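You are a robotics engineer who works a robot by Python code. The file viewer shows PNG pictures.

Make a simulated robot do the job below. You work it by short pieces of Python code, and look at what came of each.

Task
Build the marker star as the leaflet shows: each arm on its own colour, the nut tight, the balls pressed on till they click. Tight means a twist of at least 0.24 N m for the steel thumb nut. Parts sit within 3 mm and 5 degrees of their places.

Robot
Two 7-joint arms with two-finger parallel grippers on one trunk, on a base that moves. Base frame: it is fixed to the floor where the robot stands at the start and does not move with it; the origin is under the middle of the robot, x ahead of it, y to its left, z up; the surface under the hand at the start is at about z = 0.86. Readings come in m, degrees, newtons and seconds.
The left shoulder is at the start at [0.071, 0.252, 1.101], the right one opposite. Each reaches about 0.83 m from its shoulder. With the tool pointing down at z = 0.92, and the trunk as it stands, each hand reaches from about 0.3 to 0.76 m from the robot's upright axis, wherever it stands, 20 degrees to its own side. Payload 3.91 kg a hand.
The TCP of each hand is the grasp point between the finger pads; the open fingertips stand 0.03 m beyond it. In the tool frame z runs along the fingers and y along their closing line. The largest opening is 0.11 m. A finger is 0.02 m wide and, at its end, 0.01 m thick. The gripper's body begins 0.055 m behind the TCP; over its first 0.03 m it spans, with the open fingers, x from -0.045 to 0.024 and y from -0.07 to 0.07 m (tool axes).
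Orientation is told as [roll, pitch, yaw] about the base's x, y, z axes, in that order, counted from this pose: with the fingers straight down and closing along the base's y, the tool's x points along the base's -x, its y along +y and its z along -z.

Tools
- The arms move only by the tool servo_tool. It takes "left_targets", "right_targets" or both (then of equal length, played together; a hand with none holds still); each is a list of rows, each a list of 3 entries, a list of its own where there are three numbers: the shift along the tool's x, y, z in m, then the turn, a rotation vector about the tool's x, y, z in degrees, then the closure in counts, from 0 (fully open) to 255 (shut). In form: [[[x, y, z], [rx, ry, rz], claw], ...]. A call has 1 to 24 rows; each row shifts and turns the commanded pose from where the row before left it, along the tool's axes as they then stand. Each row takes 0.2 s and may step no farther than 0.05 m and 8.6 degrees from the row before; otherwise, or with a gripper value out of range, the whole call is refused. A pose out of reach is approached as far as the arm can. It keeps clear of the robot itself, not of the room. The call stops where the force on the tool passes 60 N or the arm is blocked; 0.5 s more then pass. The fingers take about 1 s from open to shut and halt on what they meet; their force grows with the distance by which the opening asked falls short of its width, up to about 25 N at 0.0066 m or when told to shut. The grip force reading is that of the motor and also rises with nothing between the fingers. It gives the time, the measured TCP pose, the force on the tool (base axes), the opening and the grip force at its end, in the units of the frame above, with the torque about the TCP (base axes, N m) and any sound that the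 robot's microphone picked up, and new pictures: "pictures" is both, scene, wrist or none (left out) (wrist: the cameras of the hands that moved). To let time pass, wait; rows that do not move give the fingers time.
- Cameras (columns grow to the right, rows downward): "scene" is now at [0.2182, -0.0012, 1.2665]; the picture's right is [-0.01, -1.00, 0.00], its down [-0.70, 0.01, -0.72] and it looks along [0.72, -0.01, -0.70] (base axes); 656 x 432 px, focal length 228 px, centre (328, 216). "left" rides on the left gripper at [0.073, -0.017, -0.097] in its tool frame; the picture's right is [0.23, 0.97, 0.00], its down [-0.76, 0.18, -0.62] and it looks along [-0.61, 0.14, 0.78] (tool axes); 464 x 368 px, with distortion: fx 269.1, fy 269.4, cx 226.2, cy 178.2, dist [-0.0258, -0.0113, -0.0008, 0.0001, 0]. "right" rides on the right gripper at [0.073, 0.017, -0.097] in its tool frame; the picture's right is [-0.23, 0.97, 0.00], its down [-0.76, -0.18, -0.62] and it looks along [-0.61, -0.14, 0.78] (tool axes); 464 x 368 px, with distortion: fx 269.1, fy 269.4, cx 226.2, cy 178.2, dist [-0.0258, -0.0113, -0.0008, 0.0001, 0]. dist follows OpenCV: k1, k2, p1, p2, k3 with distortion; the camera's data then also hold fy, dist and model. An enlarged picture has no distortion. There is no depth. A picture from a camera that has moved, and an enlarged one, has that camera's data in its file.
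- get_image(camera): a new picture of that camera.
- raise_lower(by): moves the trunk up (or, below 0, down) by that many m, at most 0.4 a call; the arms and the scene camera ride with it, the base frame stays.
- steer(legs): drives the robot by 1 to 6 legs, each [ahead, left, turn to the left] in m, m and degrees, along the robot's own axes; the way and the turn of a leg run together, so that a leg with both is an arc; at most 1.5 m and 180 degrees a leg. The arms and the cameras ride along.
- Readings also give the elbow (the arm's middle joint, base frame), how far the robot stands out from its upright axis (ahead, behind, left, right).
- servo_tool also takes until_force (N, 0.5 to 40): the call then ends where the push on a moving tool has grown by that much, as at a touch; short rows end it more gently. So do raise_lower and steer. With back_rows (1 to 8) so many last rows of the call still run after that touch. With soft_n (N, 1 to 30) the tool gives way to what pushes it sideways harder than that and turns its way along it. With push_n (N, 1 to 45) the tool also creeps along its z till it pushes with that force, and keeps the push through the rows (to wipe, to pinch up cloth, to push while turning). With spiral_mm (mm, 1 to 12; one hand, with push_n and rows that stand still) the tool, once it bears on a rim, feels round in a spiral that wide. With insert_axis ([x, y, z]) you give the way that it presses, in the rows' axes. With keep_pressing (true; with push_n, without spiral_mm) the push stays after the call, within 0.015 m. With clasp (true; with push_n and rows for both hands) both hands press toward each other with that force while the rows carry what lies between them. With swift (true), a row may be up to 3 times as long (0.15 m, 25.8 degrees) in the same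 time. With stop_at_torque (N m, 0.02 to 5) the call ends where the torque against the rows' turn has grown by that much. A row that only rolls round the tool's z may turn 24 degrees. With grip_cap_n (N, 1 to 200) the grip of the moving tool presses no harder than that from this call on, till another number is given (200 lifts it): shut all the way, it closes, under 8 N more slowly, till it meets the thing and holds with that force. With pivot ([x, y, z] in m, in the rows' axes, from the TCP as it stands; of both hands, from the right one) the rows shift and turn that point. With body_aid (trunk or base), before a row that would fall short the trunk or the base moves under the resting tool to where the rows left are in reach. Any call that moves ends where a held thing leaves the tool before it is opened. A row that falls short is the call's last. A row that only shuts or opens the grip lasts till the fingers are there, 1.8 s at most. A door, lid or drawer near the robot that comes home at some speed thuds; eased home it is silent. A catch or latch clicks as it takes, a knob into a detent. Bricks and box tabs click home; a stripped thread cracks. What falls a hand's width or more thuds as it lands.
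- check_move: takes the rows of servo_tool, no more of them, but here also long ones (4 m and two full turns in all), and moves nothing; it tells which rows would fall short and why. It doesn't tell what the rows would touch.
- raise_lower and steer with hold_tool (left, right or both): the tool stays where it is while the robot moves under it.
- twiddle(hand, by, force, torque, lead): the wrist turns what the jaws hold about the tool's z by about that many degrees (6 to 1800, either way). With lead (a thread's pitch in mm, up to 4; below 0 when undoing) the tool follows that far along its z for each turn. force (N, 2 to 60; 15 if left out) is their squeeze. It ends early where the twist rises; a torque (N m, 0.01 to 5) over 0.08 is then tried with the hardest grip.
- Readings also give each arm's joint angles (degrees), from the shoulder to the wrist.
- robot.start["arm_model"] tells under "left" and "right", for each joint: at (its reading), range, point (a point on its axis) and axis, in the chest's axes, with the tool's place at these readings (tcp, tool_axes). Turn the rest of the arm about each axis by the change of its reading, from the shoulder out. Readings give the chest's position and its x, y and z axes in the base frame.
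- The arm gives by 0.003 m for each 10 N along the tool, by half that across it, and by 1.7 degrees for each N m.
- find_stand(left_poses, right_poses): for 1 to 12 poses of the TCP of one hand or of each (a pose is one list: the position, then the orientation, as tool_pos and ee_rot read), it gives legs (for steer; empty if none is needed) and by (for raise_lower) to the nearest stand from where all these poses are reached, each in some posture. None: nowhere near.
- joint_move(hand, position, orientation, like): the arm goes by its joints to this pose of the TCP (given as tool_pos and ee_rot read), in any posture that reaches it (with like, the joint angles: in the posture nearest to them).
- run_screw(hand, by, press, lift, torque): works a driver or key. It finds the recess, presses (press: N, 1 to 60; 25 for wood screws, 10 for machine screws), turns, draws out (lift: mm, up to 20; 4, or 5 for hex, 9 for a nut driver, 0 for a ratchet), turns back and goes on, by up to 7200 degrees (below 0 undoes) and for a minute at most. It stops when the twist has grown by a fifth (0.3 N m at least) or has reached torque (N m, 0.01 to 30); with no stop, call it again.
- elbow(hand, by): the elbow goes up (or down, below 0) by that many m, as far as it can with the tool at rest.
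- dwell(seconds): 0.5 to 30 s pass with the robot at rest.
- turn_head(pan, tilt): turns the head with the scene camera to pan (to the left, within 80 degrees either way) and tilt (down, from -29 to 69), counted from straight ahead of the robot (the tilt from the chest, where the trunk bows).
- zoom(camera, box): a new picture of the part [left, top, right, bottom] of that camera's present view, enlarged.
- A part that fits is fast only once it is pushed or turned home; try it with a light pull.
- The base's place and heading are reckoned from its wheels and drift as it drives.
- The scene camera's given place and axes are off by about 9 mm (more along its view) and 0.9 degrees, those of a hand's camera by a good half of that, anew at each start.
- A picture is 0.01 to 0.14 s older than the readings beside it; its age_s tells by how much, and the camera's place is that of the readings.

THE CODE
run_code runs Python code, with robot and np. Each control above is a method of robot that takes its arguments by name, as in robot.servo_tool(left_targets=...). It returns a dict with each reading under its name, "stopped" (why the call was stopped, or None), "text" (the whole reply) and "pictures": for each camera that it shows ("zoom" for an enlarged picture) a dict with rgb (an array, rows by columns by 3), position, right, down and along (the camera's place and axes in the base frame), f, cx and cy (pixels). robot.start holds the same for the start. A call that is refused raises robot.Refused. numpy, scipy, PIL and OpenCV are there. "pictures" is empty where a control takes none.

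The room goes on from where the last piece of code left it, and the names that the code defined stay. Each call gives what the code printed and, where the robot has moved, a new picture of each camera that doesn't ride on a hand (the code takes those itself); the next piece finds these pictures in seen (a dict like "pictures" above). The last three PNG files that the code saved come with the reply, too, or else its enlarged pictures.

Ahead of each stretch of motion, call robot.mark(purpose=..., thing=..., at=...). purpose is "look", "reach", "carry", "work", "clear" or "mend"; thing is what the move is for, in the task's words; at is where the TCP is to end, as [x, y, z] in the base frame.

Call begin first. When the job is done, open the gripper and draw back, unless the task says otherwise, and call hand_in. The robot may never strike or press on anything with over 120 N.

Request:
begin()

```text
The code runs in /workdir/runs/start0.
time: 0.0
left_tool_pos: [0.451, 0.2017, 1.0815]
left_ee_rot: [-0.1, 0.2, -0.1]
left_force: [0.1, -0.4, 0.0]
left_wrist_torque: [0.01, 0.04, -0.05]
left_grip_width: 0.1097
left_gripper_force: 0.1
left_joint angles: [124.9, 42.0, -65.8, 109.3, 103.9, -114.5, 71.2]
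left_elbow: [0.3325, 0.4556, 1.1366]
right_tool_pos: [0.3856, -0.1929, 1.1634]
right_ee_rot: [0.0, 0.1, 0.0]
right_force: [0.2, 0.2, 0.2]
right_wrist_torque: [-0.03, 0.01, 0.01]
right_grip_width: 0.11
right_gripper_force: 0.0
right_joint angles: [141.5, 42.4, -68.9, 111.9, -59.0, 115.2, -100.3]
right_elbow: [0.3132, -0.4561, 1.2053]
trunk travel left (down, up): [-0.365, 0.149]
robot x, y, heading: [0.0014, -0.0014, -0.0]
stands out: [0.498, 0.302, 0.529, 0.529]
chest position: [0.0535, -0.0008, 1.1108]
chest axes: [[0.8688, 0.0, -0.4952], [0.0, 1.0, 0.0], [0.4952, 0.0, 0.8688]]
head pan, tilt: [-0.7, 44.3]
at 0 s; pictures: scene
```

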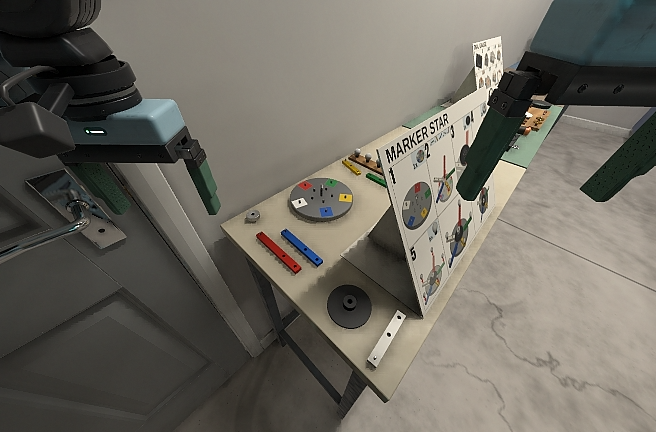

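```python
print(robot.start.keys())
print(robot.start["arm_model"])
from PIL import Image
def sv(p,name):
    Image.fromarray(p['rgb']).save(name)
r=robot.zoom(camera="scene",box=[370,80,520,330]); sv(r['pictures']['zoom'],'a.png'); print(r['text']); print({k:v for k,v in r['pictures']['zoom'].items() if k!='rgb'}, r['pictures']['zoom']['rgb'].shape)
r=robot.zoom(camera="scene",box=[230,140,400,290]); sv(r['pictures']['zoom'],'b.png')
r=robot.zoom(camera="scene",box=[300,260,440,390]); sv(r['pictures']['zoom'],'c.png')
```

```text
dict_keys(['stopped', 'text', 'time', 'left_tool_pos', 'left_ee_rot', 'left_force', 'left_wrist_torque', 'left_grip_width', 'left_gripper_force', 'left_joint angles', 'left_elbow', 'right_tool_pos', 'right_ee_rot', 'right_force', 'right_wrist_torque', 'right_grip_width', 'right_gripper_force', 'right_joint angles', 'right_elbow', 'trunk travel left (down, up)', 'robot x, y, heading', 'stands out', 'chest position', 'chest axes', 'head pan, tilt', 'pictures', 'arm_model'])
{'left': {'at': [124.91, 42.02, -65.79, 109.32, 103.93, -114.47, 71.18], 'range': [[-66.0, 170.0], [-23.0, 147.0], [-147.0, 147.0], [2.0, 144.0], [-164.0, 164.0], [-115.0, 115.0], [-172.0, 172.0]], 'point': [[0.02, 0.182, 0.0], [0.02, 0.252, 0.0], [0.0808, 0.3188, 0.0424], [0.2307, 0.4544, 0.1621], [0.2555, 0.382, 0.2307], [0.2658, 0.2022, 0.3364], [0.293, 0.2021, 0.2886]], 'axis': [[0.0, -1.0, 0.0], [-0.5723, 0.0, 0.8201], [-0.6092, -0.6694, -0.4252], [0.747, -0.3046, -0.5909], [-0.0494, 0.8609, -0.5063], [-0.8233, -0.3221, -0.4673], [-0.4942, 0.0018, 0.8694]], 'slides': [False, False, False, False, False, False, False], 'tcp': [0.3597, 0.2018, 0.1713], 'tool_axes': [[-0.8694, 0.0006, -0.4942], [0.0014, 1.0, -0.0013], [0.4942, -0.0018, -0.8694]]}, 'right': {'at': [141.48, 42.41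, -68.88, 111.86, -59.01, 115.16, -100.35], 'range': [[-66.0, 170.0], [-23.0, 147.0], [-147.0, 147.0], [2.0, 144.0], [-164.0, 164.0], [-115.0, 115.0], [-172.0, 172.0]], 'point': [[0.02, -0.182, 0.0], [0.02, -0.252, 0.0], [0.0659, -0.3193, 0.0577], [0.1763, -0.4558, 0.2138], [0.1835, -0.3793, 0.2821], [0.1691, -0.1933, 0.3761], [0.1963, -0.1933, 0.3283]], 'axis': [[0.0, -1.0, 0.0], [0.7824, 0.0, -0.6228], [0.4598, -0.6744, 0.5777], [-0.8812, -0.266, 0.3908], [-0.0693, 0.8904, 0.4499], [-0.8546, 0.1797, -0.4872], [0.4953, 0.0, -0.8687]], 'slides': [False, False, False, False, False, False, False], 'tcp': [0.2632, -0.1933, 0.211], 'tool_axes': [[-0.8687, 0.0001, -0.4953], [0.0001, 1.0, 0.0001], [0.4953, 0.0, -0.8687]]}}
1.73 times; it has an f, cx and cy of its own
{'position': array([ 2.1820e-01, -1.2000e-03,  1.2665e+00]), 'right': array([-0.0127, -0.9999,  0.    ]), 'down': array([-0.6979,  0.0089, -0.7162]), 'along': array([ 0.7161, -0.0091, -0.6979]), 'f': 393.3, 'cx': 125.8, 'cy': 235.0, 'age_s': 0.034} (432, 656, 3)
at 0 s; pictures: a.png, b.png, c.png
```

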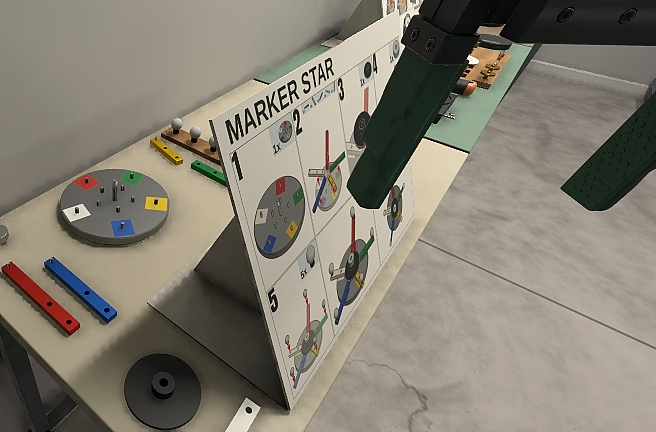

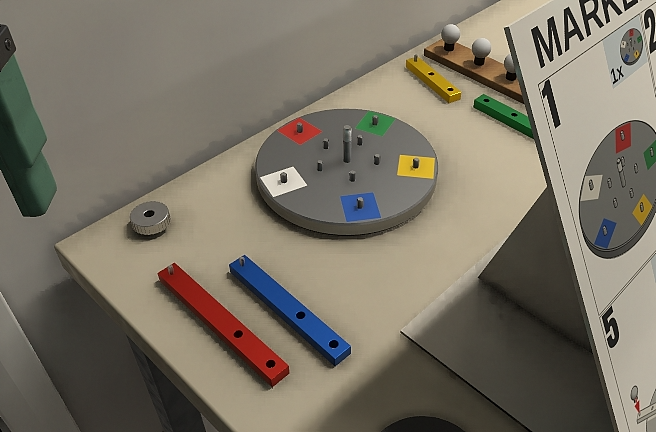

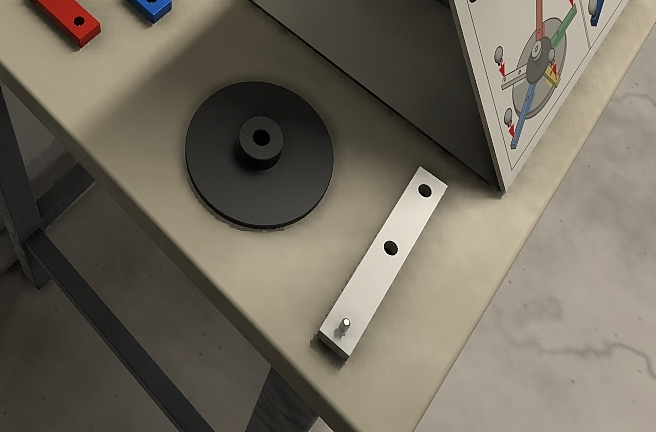

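```python
def ray(p,u,v):
    d=p['along']+p['right']*(u-p['cx'])/p['f']+p['down']*(v-p['cy'])/p.get('fy',p['f'])
    return d/np.linalg.norm(d)
def onz(p,u,v,z):
    d=ray(p,u,v); return p['position']+d*(z-p['position'][2])/d[2]
def proj(p,X):
    d=np.array(X)-p['position']; zz=d@p['along']
    return np.array([p['cx']+p['f']*(d@p['right'])/zz, p['cy']+p.get('fy',p['f'])*(d@p['down'])/zz])
np.set_printoptions(precision=4,suppress=True)
S0=robot.start['pictures']['scene']
for n,uv in dict(cornerL=(221,224),cornerN=(386,398),farR=(526,168),farL=(402,126),base=(321,200),nut=(253,217),red=(278,252),blue=(302,247),disc=(349,306),white=(386,340),leafl=(421,318),leaf2=(342,256),leaf3=(494,208),yel=(352,167),grn=(376,180)).items():
    print(n,onz(S0,*uv,0.86))
r=robot.zoom(camera="scene",box=[380,130,470,240]); sv(r['pictures']['zoom'],'a.png')
r=robot.zoom(camera="scene",box=[400,190,500,315]); sv(r['pictures']['zoom'],'b.png')
r=robot.get_image(camera="right"); sv(r['pictures']['right'],'c.png')
```

```text
cornerL [0.6103 0.2581 0.86  ]
cornerN [ 0.2677 -0.0834  0.86  ]
farR [ 0.8517 -0.656   0.86  ]
farL [ 1.1866 -0.3322  0.86  ]
base [0.6988 0.012  0.86  ]
nut [0.6341 0.1846 0.86  ]
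red [0.5231 0.105  0.86  ]
blue [0.5363 0.0531 0.86  ]
disc [ 0.4001 -0.0417  0.86  ]
white [ 0.3425 -0.098   0.86  ]
leafl [ 0.377  -0.1662  0.86  ]
leaf2 [ 0.5107 -0.0353  0.86  ]
leaf3 [ 0.6601 -0.4476  0.86  ]
yel [ 0.8649 -0.0883  0.86  ]
grn [ 0.791  -0.1551  0.86  ]
at 0 s; pictures: a.png, b.png, c.png
```

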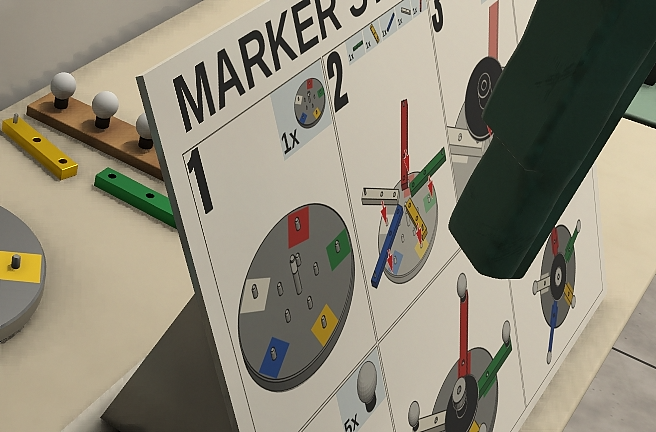

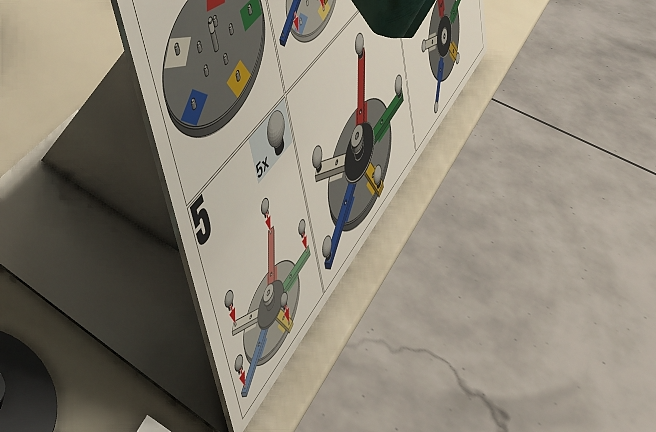

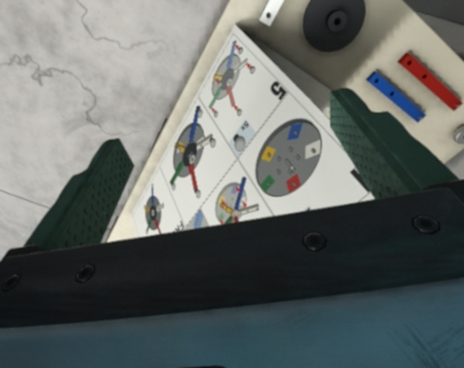

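```python
r=robot.get_image(camera="left"); L0=r['pictures']['left']; sv(L0,'c.png')
r=robot.get_image(camera="right"); R0=r['pictures']['right']
print({k:v for k,v in L0.items() if k!='rgb'})
# keep sharp tiles of the start view for later triangulation
Z0={}
for n,b in dict(base=[272,167,372,233],bars=[238,216,338,282],nut=[213,190,293,243],disc=[300,273,400,339],white=[336,305,436,371],yg=[325,137,405,190],corner=[336,350,436,416]).items():
    Z0[n]=robot.zoom(camera="scene",box=b)['pictures']['zoom']; sv(Z0[n],f'z0_{n}.png')
for uv in [(255,356),(296,313),(175,430)]: print(onz(S0,*uv,0))
robot.mark(purpose="look",thing="room beside the table",at=[0.451,0.2017,1.0815])
r=robot.turn_head(pan=35,tilt=55); S1=r['pictures']['scene']; print(r['text'])
sv(L0,'c.png')
```

```text
{'position': array([0.3775, 0.1856, 1.1796]), 'right': array([-0.2257,  0.9742, -0.0008]), 'down': array([0.7631, 0.1773, 0.6215]), 'along': array([ 0.6056,  0.1396, -0.7834]), 'f': 269.1, 'cx': 226.2, 'cy': 178.2, 'fy': 269.4, 'dist': array([-0.0258, -0.0113, -0.0008,  0.0001,  0.    ]), 'model': 'radial', 'age_s': 0.028}
[0.5418 0.3515 0.    ]
[0.749  0.1696 0.    ]
[0.2814 0.6189 0.    ]
time: 1.4
left_tool_pos: [0.451, 0.2017, 1.0814]
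left_ee_rot: [-0.1, 0.2, -0.1]
left_force: [-0.2, -1.0, -0.4]
left_wrist_torque: [0.0, 0.02, 0.01]
left_grip_width: 0.1097
left_gripper_force: 0.0
left_joint angles: [124.9, 42.0, -65.8, 109.3, 103.9, -114.5, 71.2]
left_elbow: [0.3325, 0.4556, 1.1366]
right_tool_pos: [0.3856, -0.1929, 1.1634]
right_ee_rot: [0.0, 0.1, 0.0]
right_force: [0.4, -0.2, 0.2]
right_wrist_torque: [0.01, -0.01, 0.01]
right_grip_width: 0.11
right_gripper_force: 0.1
right_joint angles: [141.5, 42.4, -68.9, 111.9, -59.0, 115.2, -100.3]
right_elbow: [0.3132, -0.4561, 1.2053]
trunk travel left (down, up): [-0.365, 0.149]
robot x, y, heading: [0.0014, -0.0014, -0.0]
stands out: [0.498, 0.302, 0.529, 0.528]
chest position: [0.0535, -0.0008, 1.1108]
chest axes: [[0.8688, 0.0, -0.4952], [0.0, 1.0, 0.0], [0.4952, 0.0, 0.8688]]
head pan, tilt: [34.9, 54.9]
at 1 s; pictures: scene, z0_yg.png, z0_corner.png, c.png
```

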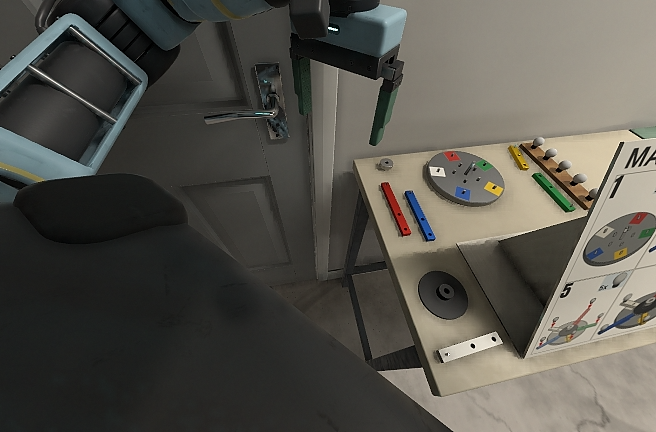

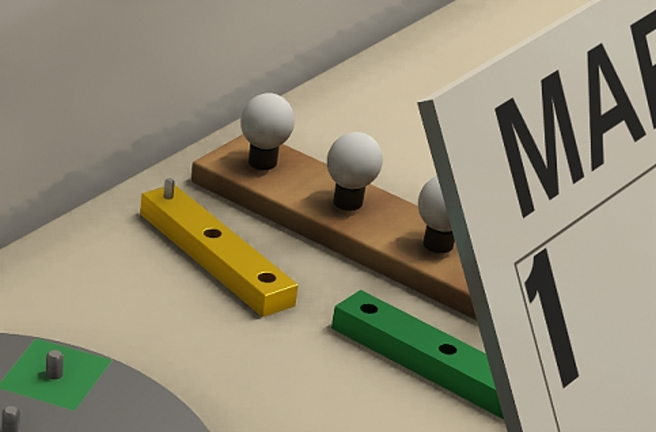

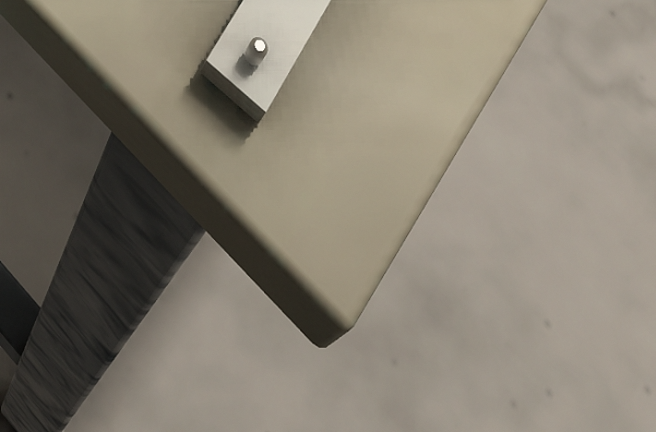

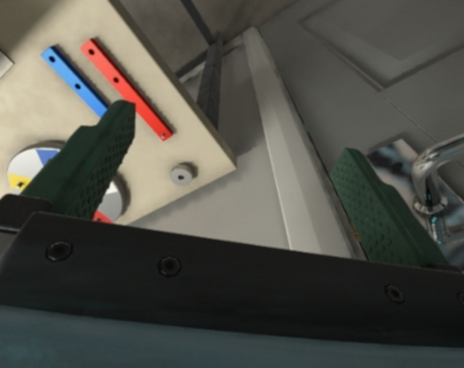

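```python
print({k:v for k,v in S1.items() if k!='rgb'})
Z1={}
for n,b in dict(base=[412,142,522,214],bars=[355,175,465,247],nut=[335,135,445,207],disc=[390,260,500,332],white=[415,312,525,384],yg=[500,135,620,214],corner=[400,340,510,412],leaf=[546,130,656,202]).items():
    Z1[n]=robot.zoom(camera="scene",box=b)['pictures']['zoom']; sv(Z1[n],f'z1_{n}.png')
ZL=robot.zoom(camera="left",box=[20,20,260,210])['pictures']['zoom']
ZR=robot.zoom(camera="right",box=[224,0,464,190])['pictures']['zoom']
sv(Z1['yg'],'a.png');sv(ZL,'b.png');sv(ZR,'c.png')
print(robot.check_move(left_targets=[[[0,-0.1,0.1],[0,0,0],0]]))
```

```text
{'position': array([0.1924, 0.0455, 1.2506]), 'right': array([ 0.5723, -0.8201,  0.    ]), 'down': array([-0.671 , -0.4682, -0.5749]), 'along': array([ 0.4715,  0.329 , -0.8182]), 'f': 227.6, 'cx': 328.0, 'cy': 216.0, 'age_s': 0.048}
{'stopped': None, 'text': 'every row is in reach', 'every row is in reach': '', 'pictures': {}}
at 1 s; pictures: scene, a.png, b.png, c.png
```

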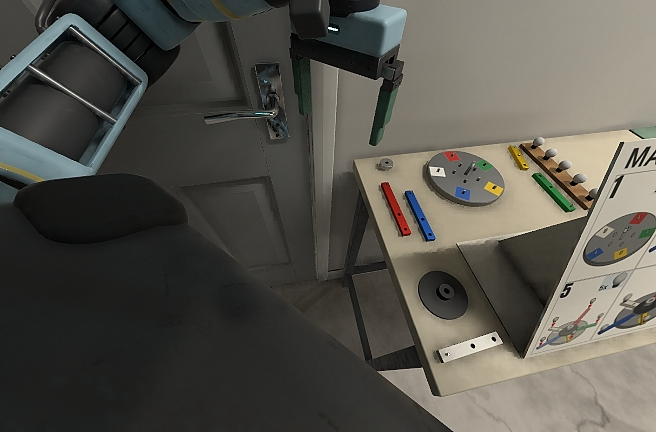

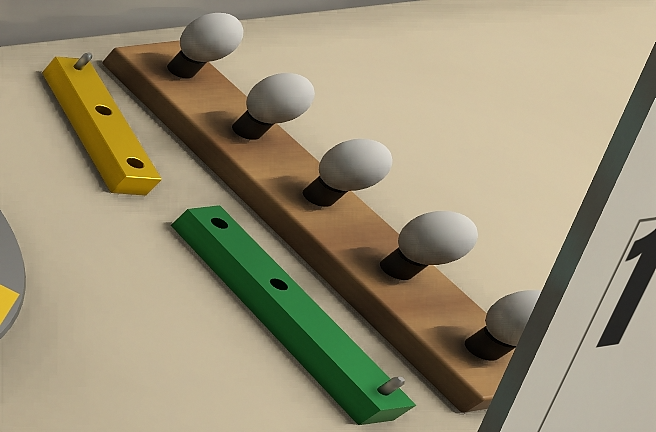

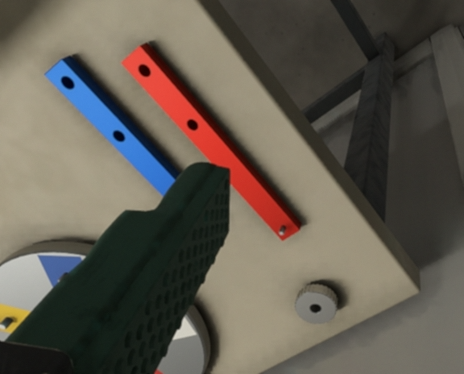

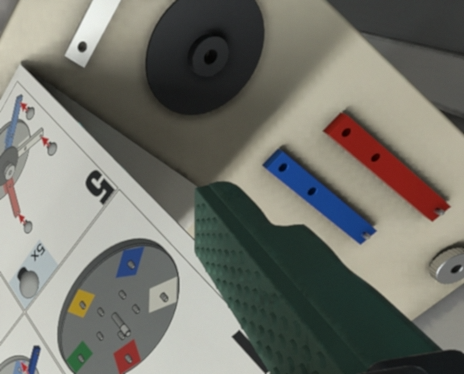

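View /workdir/runs/start0/z1_base.png

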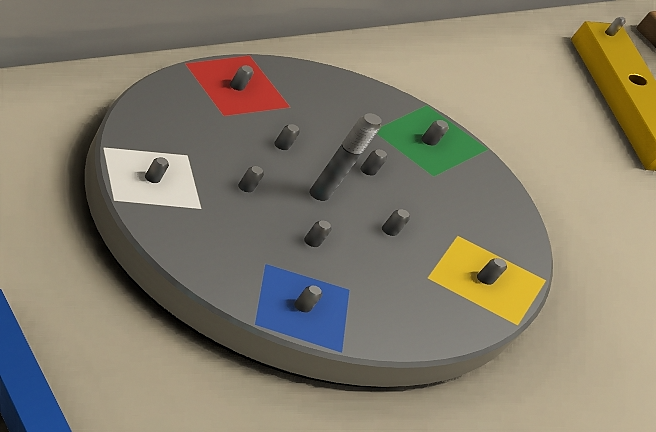

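View /workdir/runs/start0/z1_bars.png

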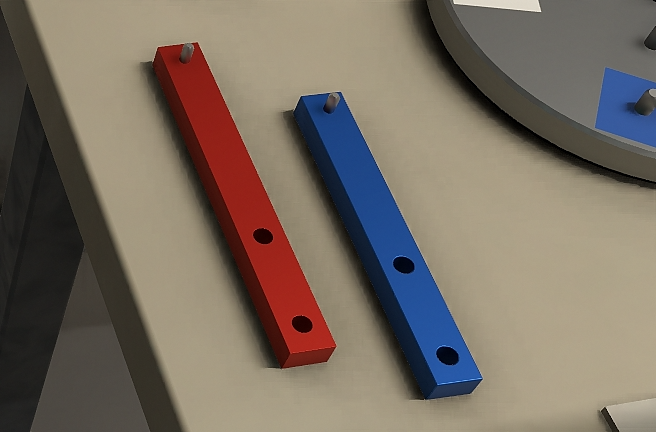

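View /workdir/runs/start0/z0_bars.png

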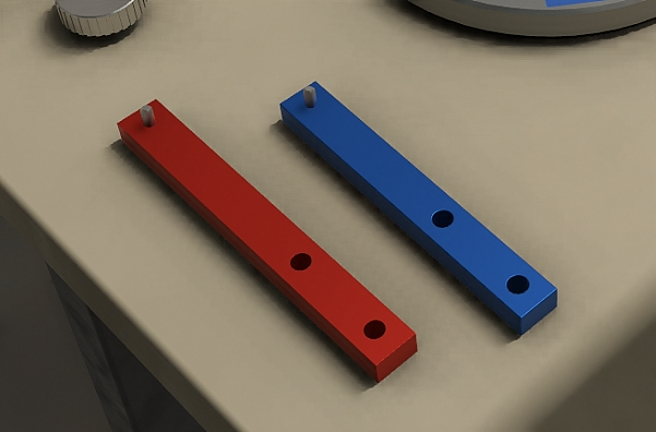

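View /workdir/runs/start0/z0_base.png

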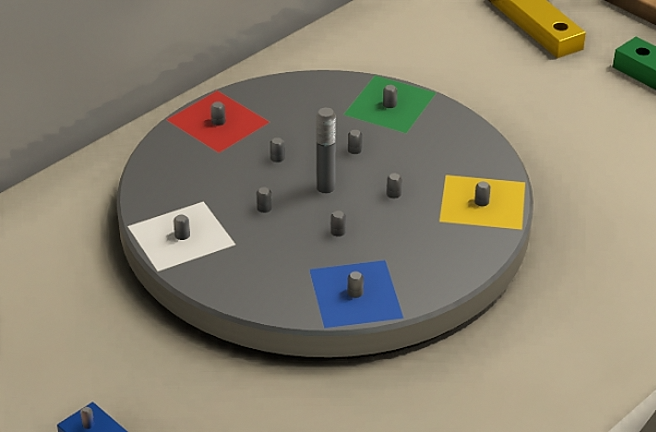

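```python
def tri(obs):
    A=np.zeros((3,3));b=np.zeros(3)
    for p,u,v in obs:
        d=ray(p,u,v);M=np.eye(3)-np.outer(d,d);A+=M;b+=M@p['position']
    X=np.linalg.solve(A,b)
    res=[np.linalg.norm(np.cross(X-p['position'],ray(p,u,v)))*1000 for p,u,v in obs]
    return X,np.round(res,1)
print('red h1',tri([(Z0['bars'],374,329),(Z1['bars'],302,324),(ZL,145,70),(ZR,346,132)]))
print('red h2',tri([(Z0['bars'],301,261),(Z1['bars'],263,236),(ZL,192.5,124.5),(ZR,375.5,157.5)]))
print('blue h1',tri([(Z0['bars'],518,284),(Z1['bars'],447.5,355),(ZL,68,81),(ZR,283,167)]))
print('blue h2',tri([(Z0['bars'],442,218),(Z1['bars'],403.5,264.5),(ZL,119,135.5),(ZR,311.5,191)]))
print('red h1 LR',tri([(ZL,145,70),(ZR,346,132)]))
print('blue h1 LR',tri([(ZL,68,81),(ZR,283,167)]))
print('leaf top',tri([(S0,376,147),(S1,619,142)]))
O=np.array([0.268,-0.083]); 
for p,uv in [(S1,(354,160)),(S1,(439,394)),(S1,(628,130)),(S1,(655,345)),(S1,(524,357)),(S1,(457,243)),(S1,(499,240))]:
    print(onz(p,*uv,0.86))
```

```text
red h1 (array([0.48 , 0.058, 0.863]), array([6.3, 2.7, 2.2, 4.5]))
red h2 (array([0.5058, 0.0843, 0.8634]), array([6.2, 2.8, 2.2, 4.6]))
blue h1 (array([0.4965, 0.0135, 0.8632]), array([5.8, 2.8, 2.2, 4. ]))
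blue h2 (array([0.5232, 0.0392, 0.863 ]), array([6.3, 3. , 2.6, 4.6]))
red h1 LR (array([0.48  , 0.0564, 0.8603]), array([2.9, 2.9]))
blue h1 LR (array([0.4965, 0.0118, 0.8613]), array([2.7, 2.7]))
leaf top (array([ 0.4743, -0.0648,  1.1293]), array([3.9, 3.9]))
[0.5976 0.2478 0.86  ]
[ 0.262  -0.0892  0.86  ]
[ 1.1539 -0.3283  0.86  ]
[ 0.5043 -0.3351  0.86  ]
[ 0.3749 -0.1764  0.86  ]
[ 0.508  -0.0388  0.86  ]
[ 0.5616 -0.1041  0.86  ]
at 1 s; pictures: none, as the robot has not moved
```

```python
from scipy.spatial.transform import Rotation as Rot
from scipy.optimize import least_squares
AM=robot.start['arm_model']
def hd(a,b): return np.degrees(np.arctan2(b[1]-a[1],b[0]-a[0]))
zb=0.868
c=onz(Z1['base'],319,193,zb); print('centre',c)
for n,o,i in [('red',(239,85),(284,143)),('green',(432,139),(371,168)),('yellow',(488,278),(393,229)),('blue',(306,305),(314,240)),('white',(155,177),(248,185))]:
    a=onz(Z1['base'],*i,zb);b=onz(Z1['base'],*o,zb); print(n,a,b,hd(a,b),np.linalg.norm(a-c),np.linalg.norm(b-c))
for n,p,h1,h2,po in [('red',Z1['bars'],(302,324),(263,236),(185,60)),('blue',Z1['bars'],(447.5,355),(403.5,264.5),(330,109)),('yellow',Z1['yg'],(135,163),(103,110),(79,66)),('green',Z1['yg'],(219,222),(279,284),(385,390)),('white',S1,(495,339),(473,346),(445,354))]:
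    a,b,cc=[onz(p,*q,0.862) for q in (h1,h2,po)]; print(n,a,b,cc,hd(a,cc),np.linalg.norm(a-b),np.linalg.norm(a-cc))
for uv in [(212,37),(280,97),(355,165),(438,238),(525,318)]: print('ball',onz(Z1['yg'],*uv,0.89))
print('rim',[np.linalg.norm(onz(Z1['base'],*uv,zb)-c) for uv in [(102,160),(550,260),(380,362),(250,55)]])
def fk(hand,q,cp,cR):
    m=AM[hand]; R=np.eye(3); t=np.zeros(3); pts=[]
    for i in range(7):
        p=np.array(m['point'][i]);a=np.array(m['axis'][i]);a=a/np.linalg.norm(a)
        pts.append(R@p+t)
        Ri=Rot.from_rotvec(a*np.radians(q[i]-m['at'][i])).as_matrix()
        t=R@(p-Ri@p)+t; R=R@Ri
    tcp=R@np.array(m['tcp'])+t; TR=R@np.array(m['tool_axes']).T
    return cp+cR@tcp, cR@TR, [cp+cR@p for p in pts]
st=robot.start
cp=np.array(st['chest position']); cR=np.array(st['chest axes']).T
for h in ['left','right']:
    t,TR,pts=fk(h,st[h+'_joint angles'],cp,cR); print(t,TR,np.array(pts), np.linalg.norm(pts[3]-pts[1]),np.linalg.norm(pts[5]-pts[3]))
for pose in [[0.9,-0.12,0.9,0,0,0],[0.78,-0.24,0.9,0,0,0],[0.68,0.01,0.9,0,0,0]]:
    print(robot.find_stand(left_poses=[pose])['text']); print(robot.find_stand(right_poses=[pose])['text'])
```

```text
centre [0.6975 0.0024 0.868 ]
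red [0.7185 0.0223 0.868 ] [0.7434 0.0486 0.868 ] 46.43330989337423 0.028938387470106693 0.06511436481573148
green [ 0.7238 -0.0107  0.868 ] [ 0.7555 -0.0266  0.868 ] -26.64415802050866 0.029376276089443355 0.06482690161185974
yellow [ 0.6939 -0.0267  0.868 ] [ 0.6881 -0.0627  0.868 ] -99.17959032618403 0.029344102212435944 0.06577360892555163
blue [ 0.6705 -0.0033  0.868 ] [ 0.6353 -0.0104  0.868 ] -168.6170832716839 0.027565775563051294 0.06346689968680387
white [0.6859 0.0268 0.868 ] [0.6691 0.0587 0.868 ] 117.71857635481092 0.027044031771397532 0.06303120027692323
red [0.4791 0.0557 0.862 ] [0.5051 0.0819 0.862 ] [0.5651 0.1422 0.862 ] 45.17707670652172 0.03694354653955573 0.12200220550133044
blue [0.4954 0.0112 0.862 ] [0.5218 0.0368 0.862 ] [0.5738 0.0862 0.862 ] 43.727458512461446 0.03675488064880027 0.10843884585536769
yellow [ 0.8225 -0.1093  0.862 ] [ 0.8538 -0.091   0.862 ] [ 0.8824 -0.0758  0.862 ] 29.24540996000865 0.03628255269076086 0.06861149607341815
green [ 0.8022 -0.1455  0.862 ] [ 0.7757 -0.1709  0.862 ] [ 0.7356 -0.2113  0.862 ] -135.33469282153072 0.03674913553080133 0.0936529125506145
white [ 0.3744 -0.1355  0.862 ] [ 0.3459 -0.1107  0.862 ] [ 0.3119 -0.0799  0.862 ] 138.34739028175233 0.03780286893640373 0.08366393133169991
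ball [ 0.8902 -0.1133  0.89  ]
ball [ 0.8602 -0.1435  0.89  ]
ball [ 0.8287 -0.1741  0.89  ]
ball [ 0.7984 -0.2049  0.89  ]
ball [ 0.7675 -0.2341  0.89  ]
rim [np.float64(0.0832026273400471), np.float64(0.08351340973272404), np.float64(0.08561418221730233), np.float64(0.08347288210687427)]
[0.4509 0.201  1.0814] [[-1.0001  0.     -0.0013]
 [ 0.0001  1.     -0.0011]
 [ 0.0013 -0.0011 -1.0001]] [[0.0709 0.1812 1.1009]
 [0.0709 0.2512 1.1009]
 [0.1447 0.318  1.1076]
 [0.3343 0.4535 1.1373]
 [0.3898 0.3811 1.1846]
 [0.4511 0.2013 1.2713]
 [0.4511 0.2012 1.2163]] 0.3341245871188076 0.3085749397477088
[ 0.3865 -0.1942  1.1637] [[-1.      0.0003  0.0002]
 [ 0.0003  1.     -0.0014]
 [-0.0002 -0.0013 -1.    ]] [[ 0.0709 -0.1828  1.1009]
 [ 0.0709 -0.2528  1.1009]
 [ 0.1393 -0.3201  1.1283]
 [ 0.3125 -0.4566  1.2093]
 [ 0.3526 -0.38    1.2651]
 [ 0.3865 -0.1939  1.3537]
 [ 0.3864 -0.194   1.2987]] 0.3341812821171299 0.30870753049137445
legs: [[0.375, -0.45, 0.0]]
by: 0.0
legs: [[0.375, -0.45, 0.0], [0.0, 0.0, 60.0]]
by: 0.0
legs: [[0.225, -0.45, 0.0]]
by: 0.0
legs: [[0.15, 0.225, 0.0], [0.0, 0.0, 30.0]]
by: 0.0
legs: [[0.0, 0.0, -30.0]]
by: -0.1
legs: [[0.15, 0.225, 0.0]]
by: 0.0
at 1 s; pictures: scene
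```

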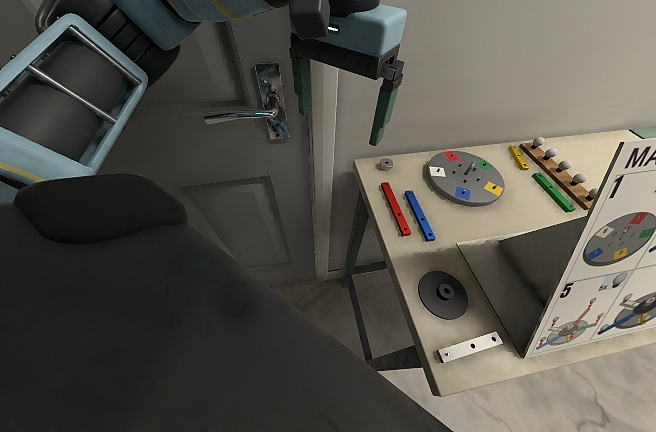

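```python
for dx in [0.2,0.24,0.26,0.28,0.3,0.33,0.36,0.4,0.45]:
    print(0.451+dx, robot.check_move(left_targets=[[[-dx,0.05,0.19],[0,0,0],0]])['text'].replace('\n',' | '))
P=dict(white=[0.345,-0.11,0.885,0,0,-42],disc=[0.4,-0.04,0.9,0,0,-45],red=[0.52,0.1,0.885,0,0,45],nut=[0.63,0.18,0.885,0,0,0],base=[0.7,0,0.93,0,0,-45],yel=[0.85,-0.09,0.885,0,0,29],grn=[0.77,-0.175,0.885,0,0,45],b1=[0.89,-0.113,0.91,0,0,-45],b5=[0.77,-0.234,0.91,0,0,-45])
import time
for ks in [list(P),['white','disc','red','nut','base'],['base','yel','grn'],['base','yel','grn','b1','b5'],['base','grn']]:
    t=time.time();print(ks,robot.find_stand(left_poses=[P[k] for k in ks])['text'].replace('\n',' | '),time.time()-t)
```

```text
0.651 every row is in reach
0.6910000000000001 every row is in reach
0.7110000000000001 every row is in reach
0.7310000000000001 left hand would fall short: row 1 (row 1: the arm is stretched; short by 0.022 m and 0.0 degrees; the last pose is in reach with the trunk moved by -0.2 m; with body_aid the robot looks for a place from which the rows are in reach)
0.751 left hand would fall short: row 1 (row 1: the arm is stretched; short by 0.044 m and 0.0 degrees; no clear posture reaches the last pose from here; it does with the base 0.1 m ahead and 0.0 to the left; it does with the tool turned by [0.0, -30.0, 0.0] degrees about the base axes; with body_aid the robot looks for a place from which the rows are in reach)
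0.781 left hand would fall short: row 1 (row 1: the arm is stretched; short by 0.079 m and 0.0 degrees; no clear posture reaches the last pose from here; it does with the base 0.1 m ahead and 0.0 to the left and the trunk moved by -0.15; with body_aid the robot looks for a place from which the rows are in reach)
0.8109999999999999 left hand would fall short: row 1 (row 1: the arm is stretched; short by 0.112 m and 0.0 degrees; no clear posture reaches the last pose from here; it does with the base 0.2 m ahead and 0.0 to the left; with body_aid the robot looks for a place from which the rows are in reach)
0.851 left hand would fall short: row 1 (row 1: the arm is stretched; short by 0.157 m and 0.0 degrees; no clear posture reaches the last pose from here; it does with the base 0.2 m ahead and 0.0 to the left; with body_aid the robot looks for a place from which the rows are in reach)
0.901 left hand would fall short: row 1 (row 1: the arm is stretched; short by 0.21 m and 0.0 degrees; no clear posture reaches the last pose from here; it does with the base 0.3 m ahead and 0.0 to the left; with body_aid the robot looks for a place from which the rows are in reach)
['white', 'disc', 'red', 'nut', 'base', 'yel', 'grn', 'b1', 'b5'] legs: [[0.45, -0.525, 0.0]] | by: 0.1 0.34260010719299316
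['white', 'disc', 'red', 'nut', 'base'] legs: [[0.0, -0.075, 0.0], [0.0, 0.0, -30.0]] | by: 0.0 0.447890043258667
['base', 'yel', 'grn'] legs: [[0.3, -0.45, 0.0]] | by: 0.0 0.48160219192504883
['base', 'yel', 'grn', 'b1', 'b5'] legs: [[0.375, -0.45, 0.0]] | by: 0.0 0.49929213523864746
['base', 'grn'] legs: [[0.225, -0.45, 0.0]] | by: 0.0 0.40118408203125
at 1 s; pictures: scene
```

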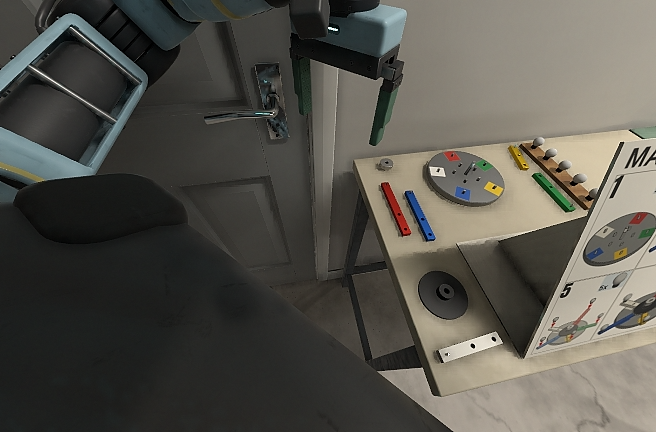

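```python
import cv2
def mosaic(cam,box,scale):
    """high-res undistorted picture of box, stitched from zooms; returns camera dict"""
    W,H=(656,432) if cam=='scene' else (464,368)
    f0,cx0,cy0=(227.6,328,216) if cam=='scene' else (269.1,226.2,178.2)
    l,t,r_,b=box; F=f0*scale
    ow,oh=int((r_-l)*scale),int((b-t)*scale); CX=(cx0-l)*scale; CY=(cy0-t)*scale
    acc=np.zeros((oh,ow,3));wt=np.zeros((oh,ow,1))
    tw,th=W/scale,H/scale
    nx=max(1,int(np.ceil((r_-l-tw*0.1)/(tw*0.9)-1e-6)));ny=max(1,int(np.ceil((b-t-th*0.1)/(th*0.9)-1e-6)))
    for x in (np.linspace(l,r_-tw,nx) if nx>1 else [(l+r_-tw)/2]):
        for y in (np.linspace(t,b-th,ny) if ny>1 else [(t+b-th)/2]):
            x=min(max(x,0),W-tw);y=min(max(y,0),H-th)
            p=robot.zoom(camera=cam,box=[float(x),float(y),float(x+tw),float(y+th)])['pictures']['zoom']
            k=F/p['f'];M=np.array([[k,0,CX-k*p['cx']],[0,k,CY-k*p['cy']]])
            h_,w_=p['rgb'].shape[:2]
            w=np.outer(np.minimum(np.arange(h_),np.arange(h_)[::-1]),np.minimum(np.arange(w_),np.arange(w_)[::-1])).astype(np.float32)
            ww=cv2.warpAffine(w,M,(ow,oh))[...,None]
            acc+=cv2.warpAffine(p['rgb'].astype(np.float32),M,(ow,oh),flags=cv2.INTER_CUBIC)*ww;wt+=ww
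    out={k:p[k] for k in ('position','right','down','along')}
    out.update(f=F,cx=CX,cy=CY,rgb=np.clip(acc/np.maximum(wt,1e-6),0,255).astype(np.uint8))
    return out
t=time.time()
ML0=mosaic('left',[0,0,464,280],3); sv(ML0,'a.png')
MS1=mosaic('scene',[190,40,656,410],3); sv(MS1,'b.png'); print(time.time()-t)
```

```text
13.073928833007812
at 1 s; pictures: a.png, b.png
```

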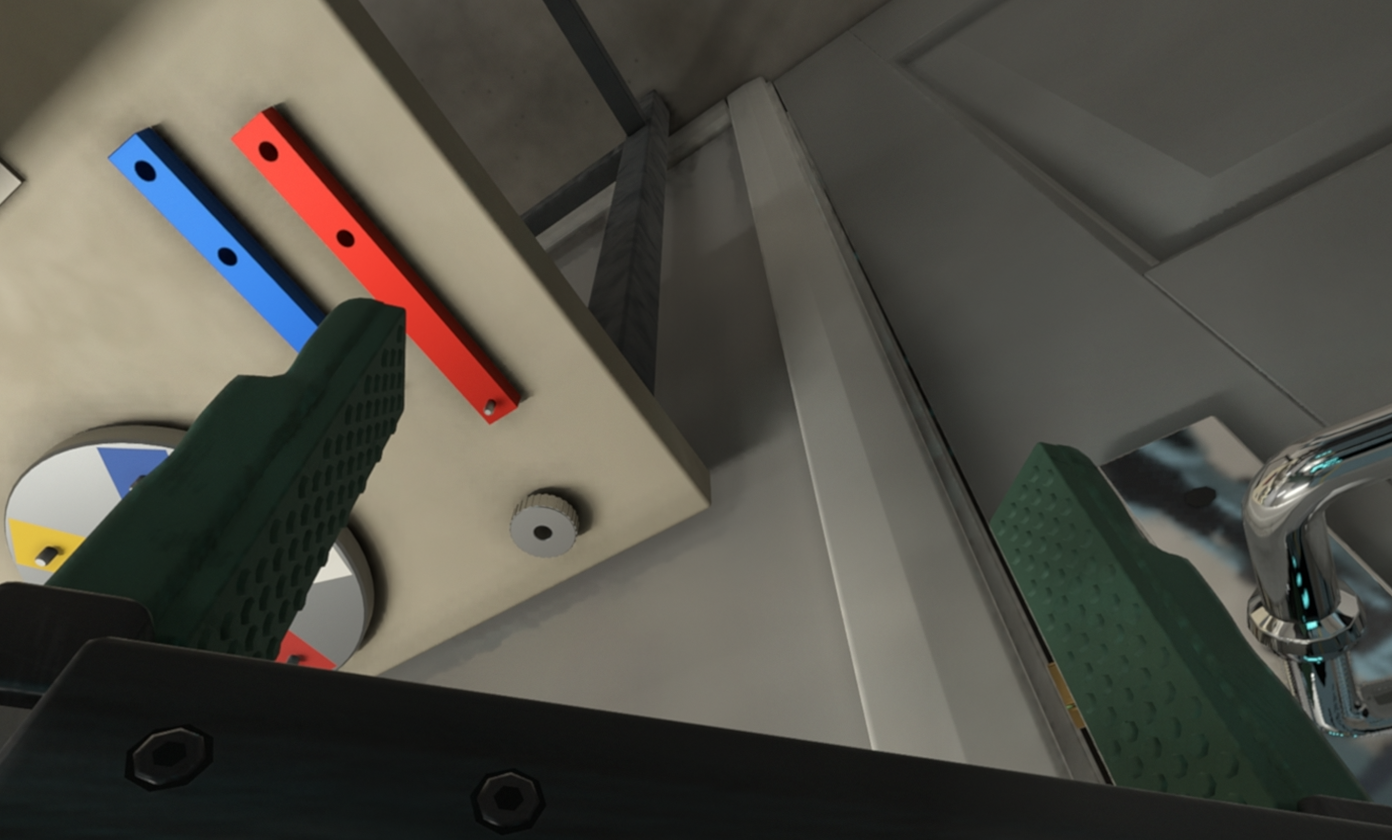

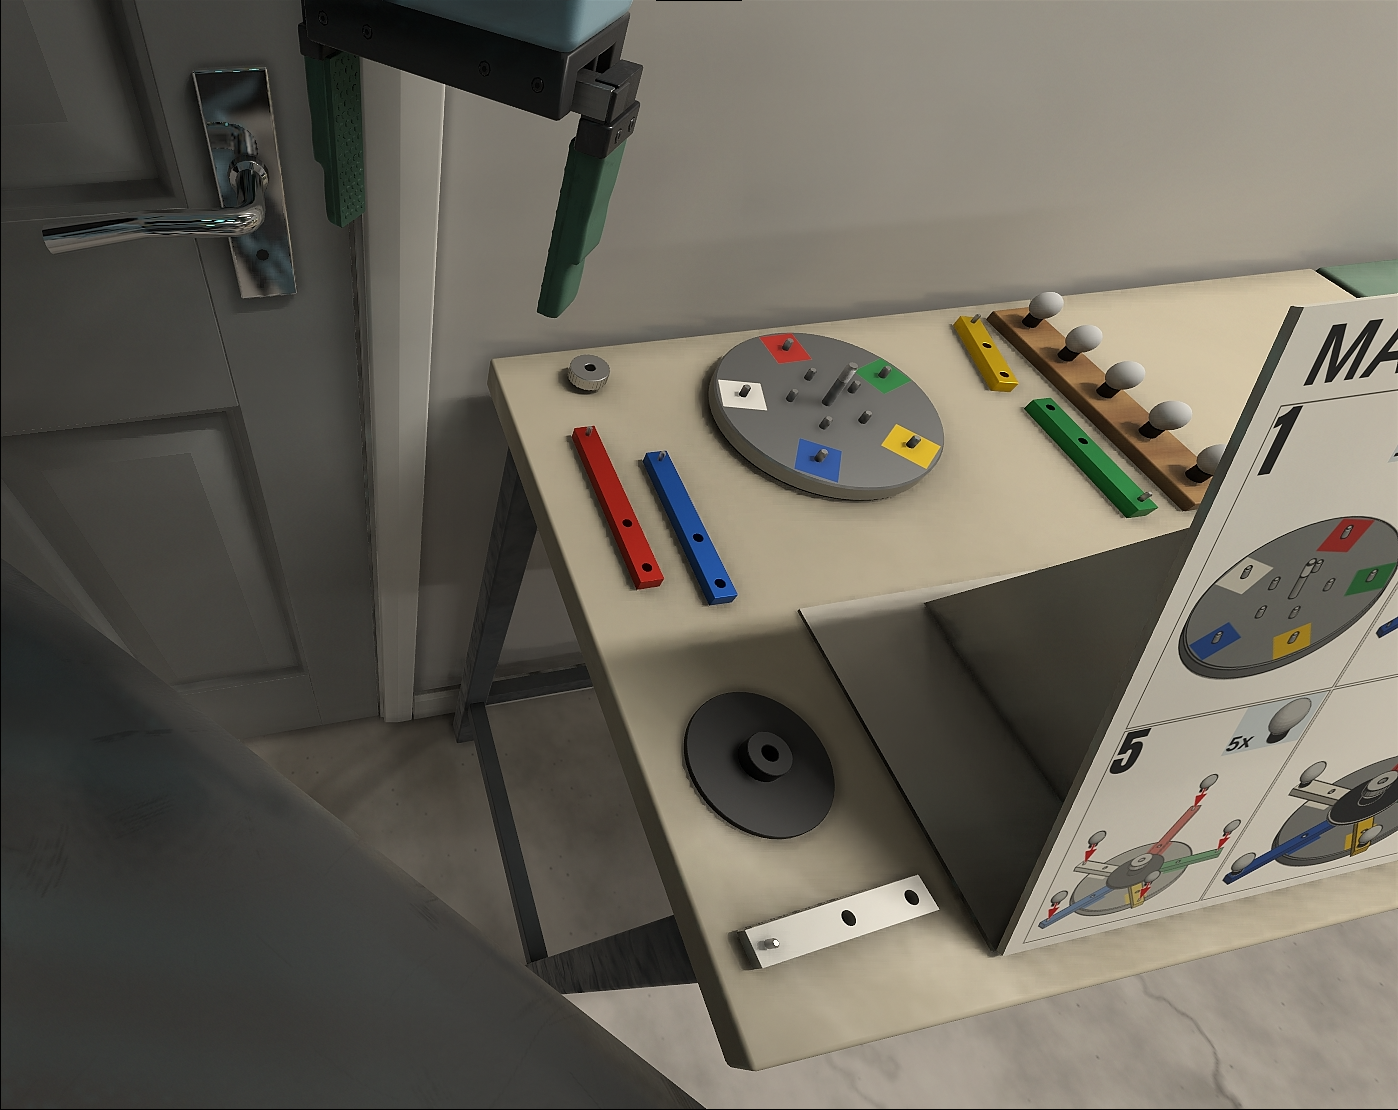

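```python
a=onz(MS1,497,360,0.853);b=onz(MS1,1315,269,0.853);c_=onz(MS1,754,1069,0.853);d=onz(MS1,1390,908,0.853)
print(a,b,c_,d,hd(a,b),hd(c_,a),hd(c_,d))
TA=-45.3; O=c_[:2].copy(); EU=np.array([np.cos(np.radians(TA)),np.sin(np.radians(TA))]);EV=np.array([-EU[1],EU[0]])
def uvz(X): X=np.array(X); return np.array([(X[:2]-O)@EU,(X[:2]-O)@EV,X[2]])
def xyz(u,v,z): return np.array([*(O+u*EU+v*EV),z])
for n,l,s in [('key',(1199,497),(262,255)),('pl',(1213,416),(241,297)),('pl2',(1100,464),(296,293)),('frame',(727,98),(412,722)),('panel',(1145,272),(240,407)),('tcorner',(708,505),(497,360)),('nut',(542,532),(589,367)),('redh1',(268,151),(647,567)),('rose',(1305,615),(249,178)),('bend',(1290,490),(248,218)),('wallshadow',(710,470),(490,396))]:
    X,res=tri([(ML0,*l),(MS1,*s)]); print(n,uvz(X),res)
print('leaf',uvz(onz(MS1,1003,954,0.853)),uvz(onz(MS1,801,610,0.855)))
def onu(p,u,v,U):
    d=ray(p,u,v);P=p['position'];t=(U-uvz(P)[0])/(d[:2]@EU);return P+t*d
for U in (0.135,0.14,0.145): print(uvz(onu(MS1,1303,308,U)))
print('legs',uvz(onz(MS1,528,965,0)),uvz(onz(MS1,455,740,0)))
r=robot.get_image(camera='right')
MR0=mosaic('right',[100,0,400,260],4)
Image.fromarray(MR0['rgb'][::-1,::-1]).save('a.png')
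```

```text
[0.6073 0.2479 0.853 ] [ 1.1737 -0.3358  0.853 ] [ 0.2626 -0.0951  0.853 ] [ 0.5124 -0.3401  0.853 ] -45.860830680820634 44.85666721536992 -44.44186305483986
key [-0.1817  0.4987  0.9655] [0.6 0.6]
pl [-0.2026  0.4984  0.9329] [0.1 0.1]
pl2 [-0.1629  0.4977  0.9325] [1.1 1.1]
frame [-0.0674  0.5    -0.0602] [7.9 7.9]
panel [-0.2276  0.5042  0.8179] [0.7 0.7]
tcorner [0.0012 0.4992 0.8408] [1.9 1.9]
nut [0.0701 0.4558 0.8617] [1. 1.]
redh1 [0.0483 0.2625 0.8582] [1. 1.]
rose [-0.1802  0.4921  1.0247] [1.5 1.5]
bend [-0.1823  0.4469  1.024 ] [1.3 1.3]
wallshadow [0.0061 0.5161 0.7811] [0.2 0.2]
leaf [0.1416 0.0209 0.853 ] [0.1359 0.2155 0.855 ]
[0.135  0.1696 1.1244]
[0.14   0.1717 1.1222]
[0.145  0.1739 1.1199]
legs [0.0334 0.0723 0.    ] [-0.0065  0.433   0.    ]
at 1 s; pictures: a.png
```

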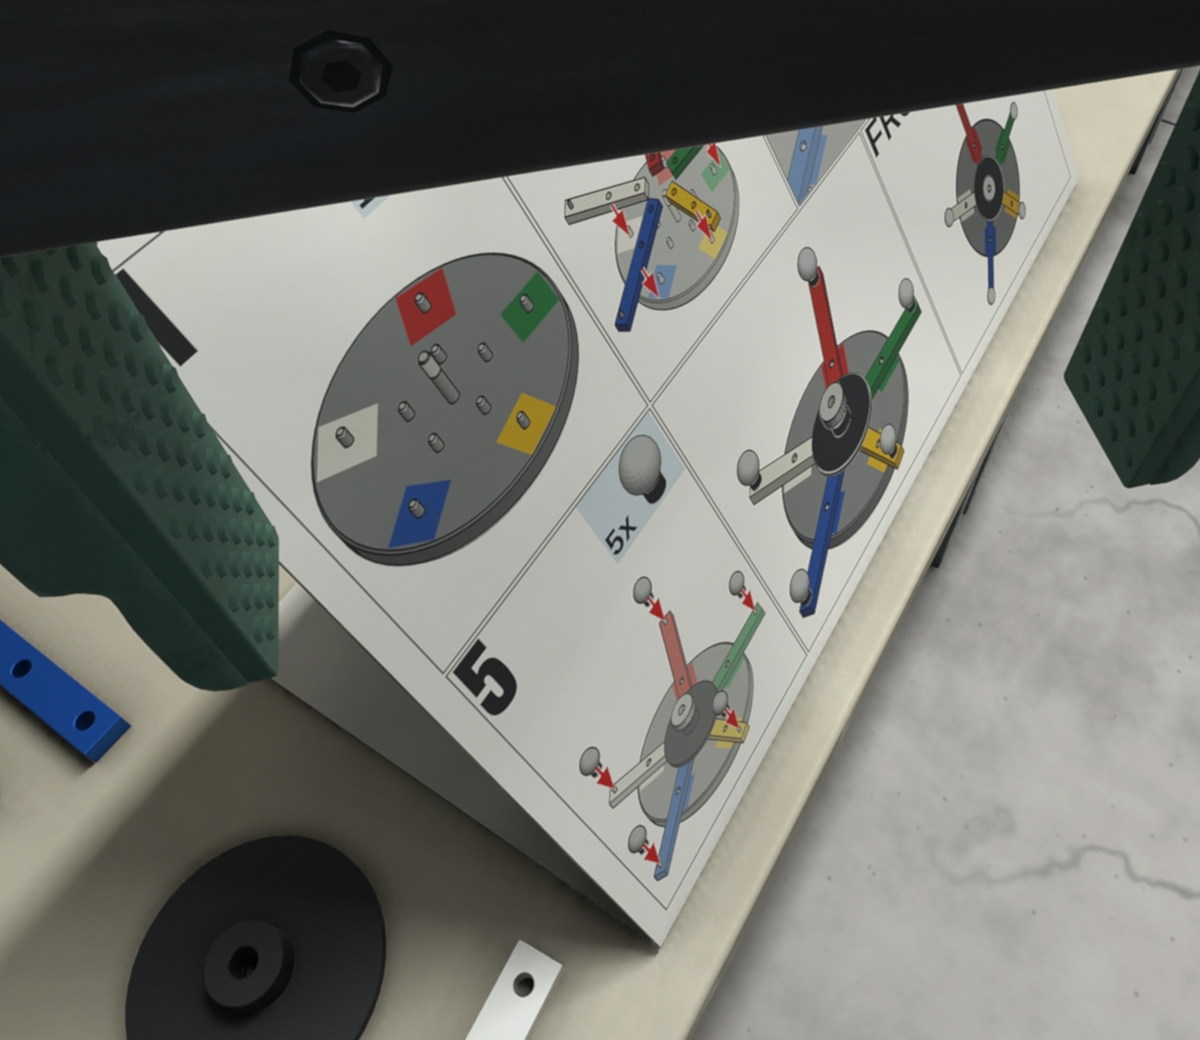

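```python
def tdir(p,u,v):
    d=ray(p,u,v); return np.array([d[:2]@EU,d[:2]@EV,d[2]])
def isect(obs,ax):
    A=[];b=[]
    for p,u,v in obs:
        d=tdir(p,u,v)[ax];P=uvz(p['position'])[ax];n=np.array([-d[1],d[0]]);n/=np.linalg.norm(n);A.append(n);b.append(n@P)
    return np.linalg.lstsq(np.array(A),np.array(b),rcond=None)[0]
print('frame edge',isect([(ML0,872,748),(MS1,445,85)],[0,1]),isect([(ML0,872,748),(S0,196,240)],[0,1]))
print('shadow',isect([(ML0,735,462),(MS1,470,398)],[1,2]))
print(uvz(ML0['position']),uvz(MS1['position']),uvz(S0['position']))
def force_stand(x,y,h):
    Rz=Rot.from_euler('z',h,degrees=True).as_matrix();L=[];R_=[]
    for a in (-10,45,100):
        for s,lst in ((1,L),(-1,R_)):
            p=np.array([0.07+0.605*np.cos(np.radians(a)),s*(0.252+0.605*np.sin(np.radians(a))),0.9])
            lst.append([*map(float,Rz@p+[x,y,0]),0,0,float(h+s*a)])
    return robot.find_stand(left_poses=L,right_poses=R_)['text'].replace('\n',' ')
for s in [(0,0,-30),(0,0,-60),(0,0,-90),(0,-0.075,-60),(0,-0.075,-90),(0.075,0.075,-60),(0.075,0,-60),(0.075,0.15,-60),(0,-0.15,-60),(0.075,-0.225,-30),(0.075,-0.3,-30)]:
    print(s,uvz([s[0],s[1],0])[:2],force_stand(*s))
```

```text
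frame edge [-0.0353  0.5787] [-0.0742  0.439 ]
shadow [0.5221 0.7757]
[-0.1187  0.279   1.1796] [-0.1493  0.049   1.2506] [-0.0979  0.0345  1.2665]
(0, 0, -30) [-0.2523 -0.1198] legs: [[0.0, 0.0, -30.0]] by: 0.0
(0, 0, -60) [-0.2523 -0.1198] legs: [[0.0, 0.0, -60.0]] by: 0.0
(0, 0, -90) [-0.2523 -0.1198] legs: [[0.0, 0.0, -90.0]] by: 0.0
(0, -0.075, -60) [-0.199  -0.1725] legs: [[0.0, -0.075, 0.0], [0.0, 0.0, -60.0]] by: 0.0
(0, -0.075, -90) [-0.199  -0.1725] legs: [[0.0, -0.075, 0.0], [0.0, 0.0, -90.0]] by: 0.0
(0.075, 0.075, -60) [-0.2528 -0.0137] legs: None by: None
(0.075, 0, -60) [-0.1995 -0.0665] legs: None by: None
(0.075, 0.15, -60) [-0.3061  0.0391] legs: [[0.075, 0.15, 0.0], [0.0, 0.0, -60.0]] by: 0.0
(0, -0.15, -60) [-0.1457 -0.2253] legs: [[0.0, -0.15, 0.0], [0.0, 0.0, -60.0]] by: 0.0
(0.075, -0.225, -30) [-0.0396 -0.2247] legs: None by: None
(0.075, -0.3, -30) [ 0.0137 -0.2775] legs: [[0.075, -0.3, 0.0], [0.0, 0.0, -30.0]] by: 0.0
at 1 s; pictures: scene
```

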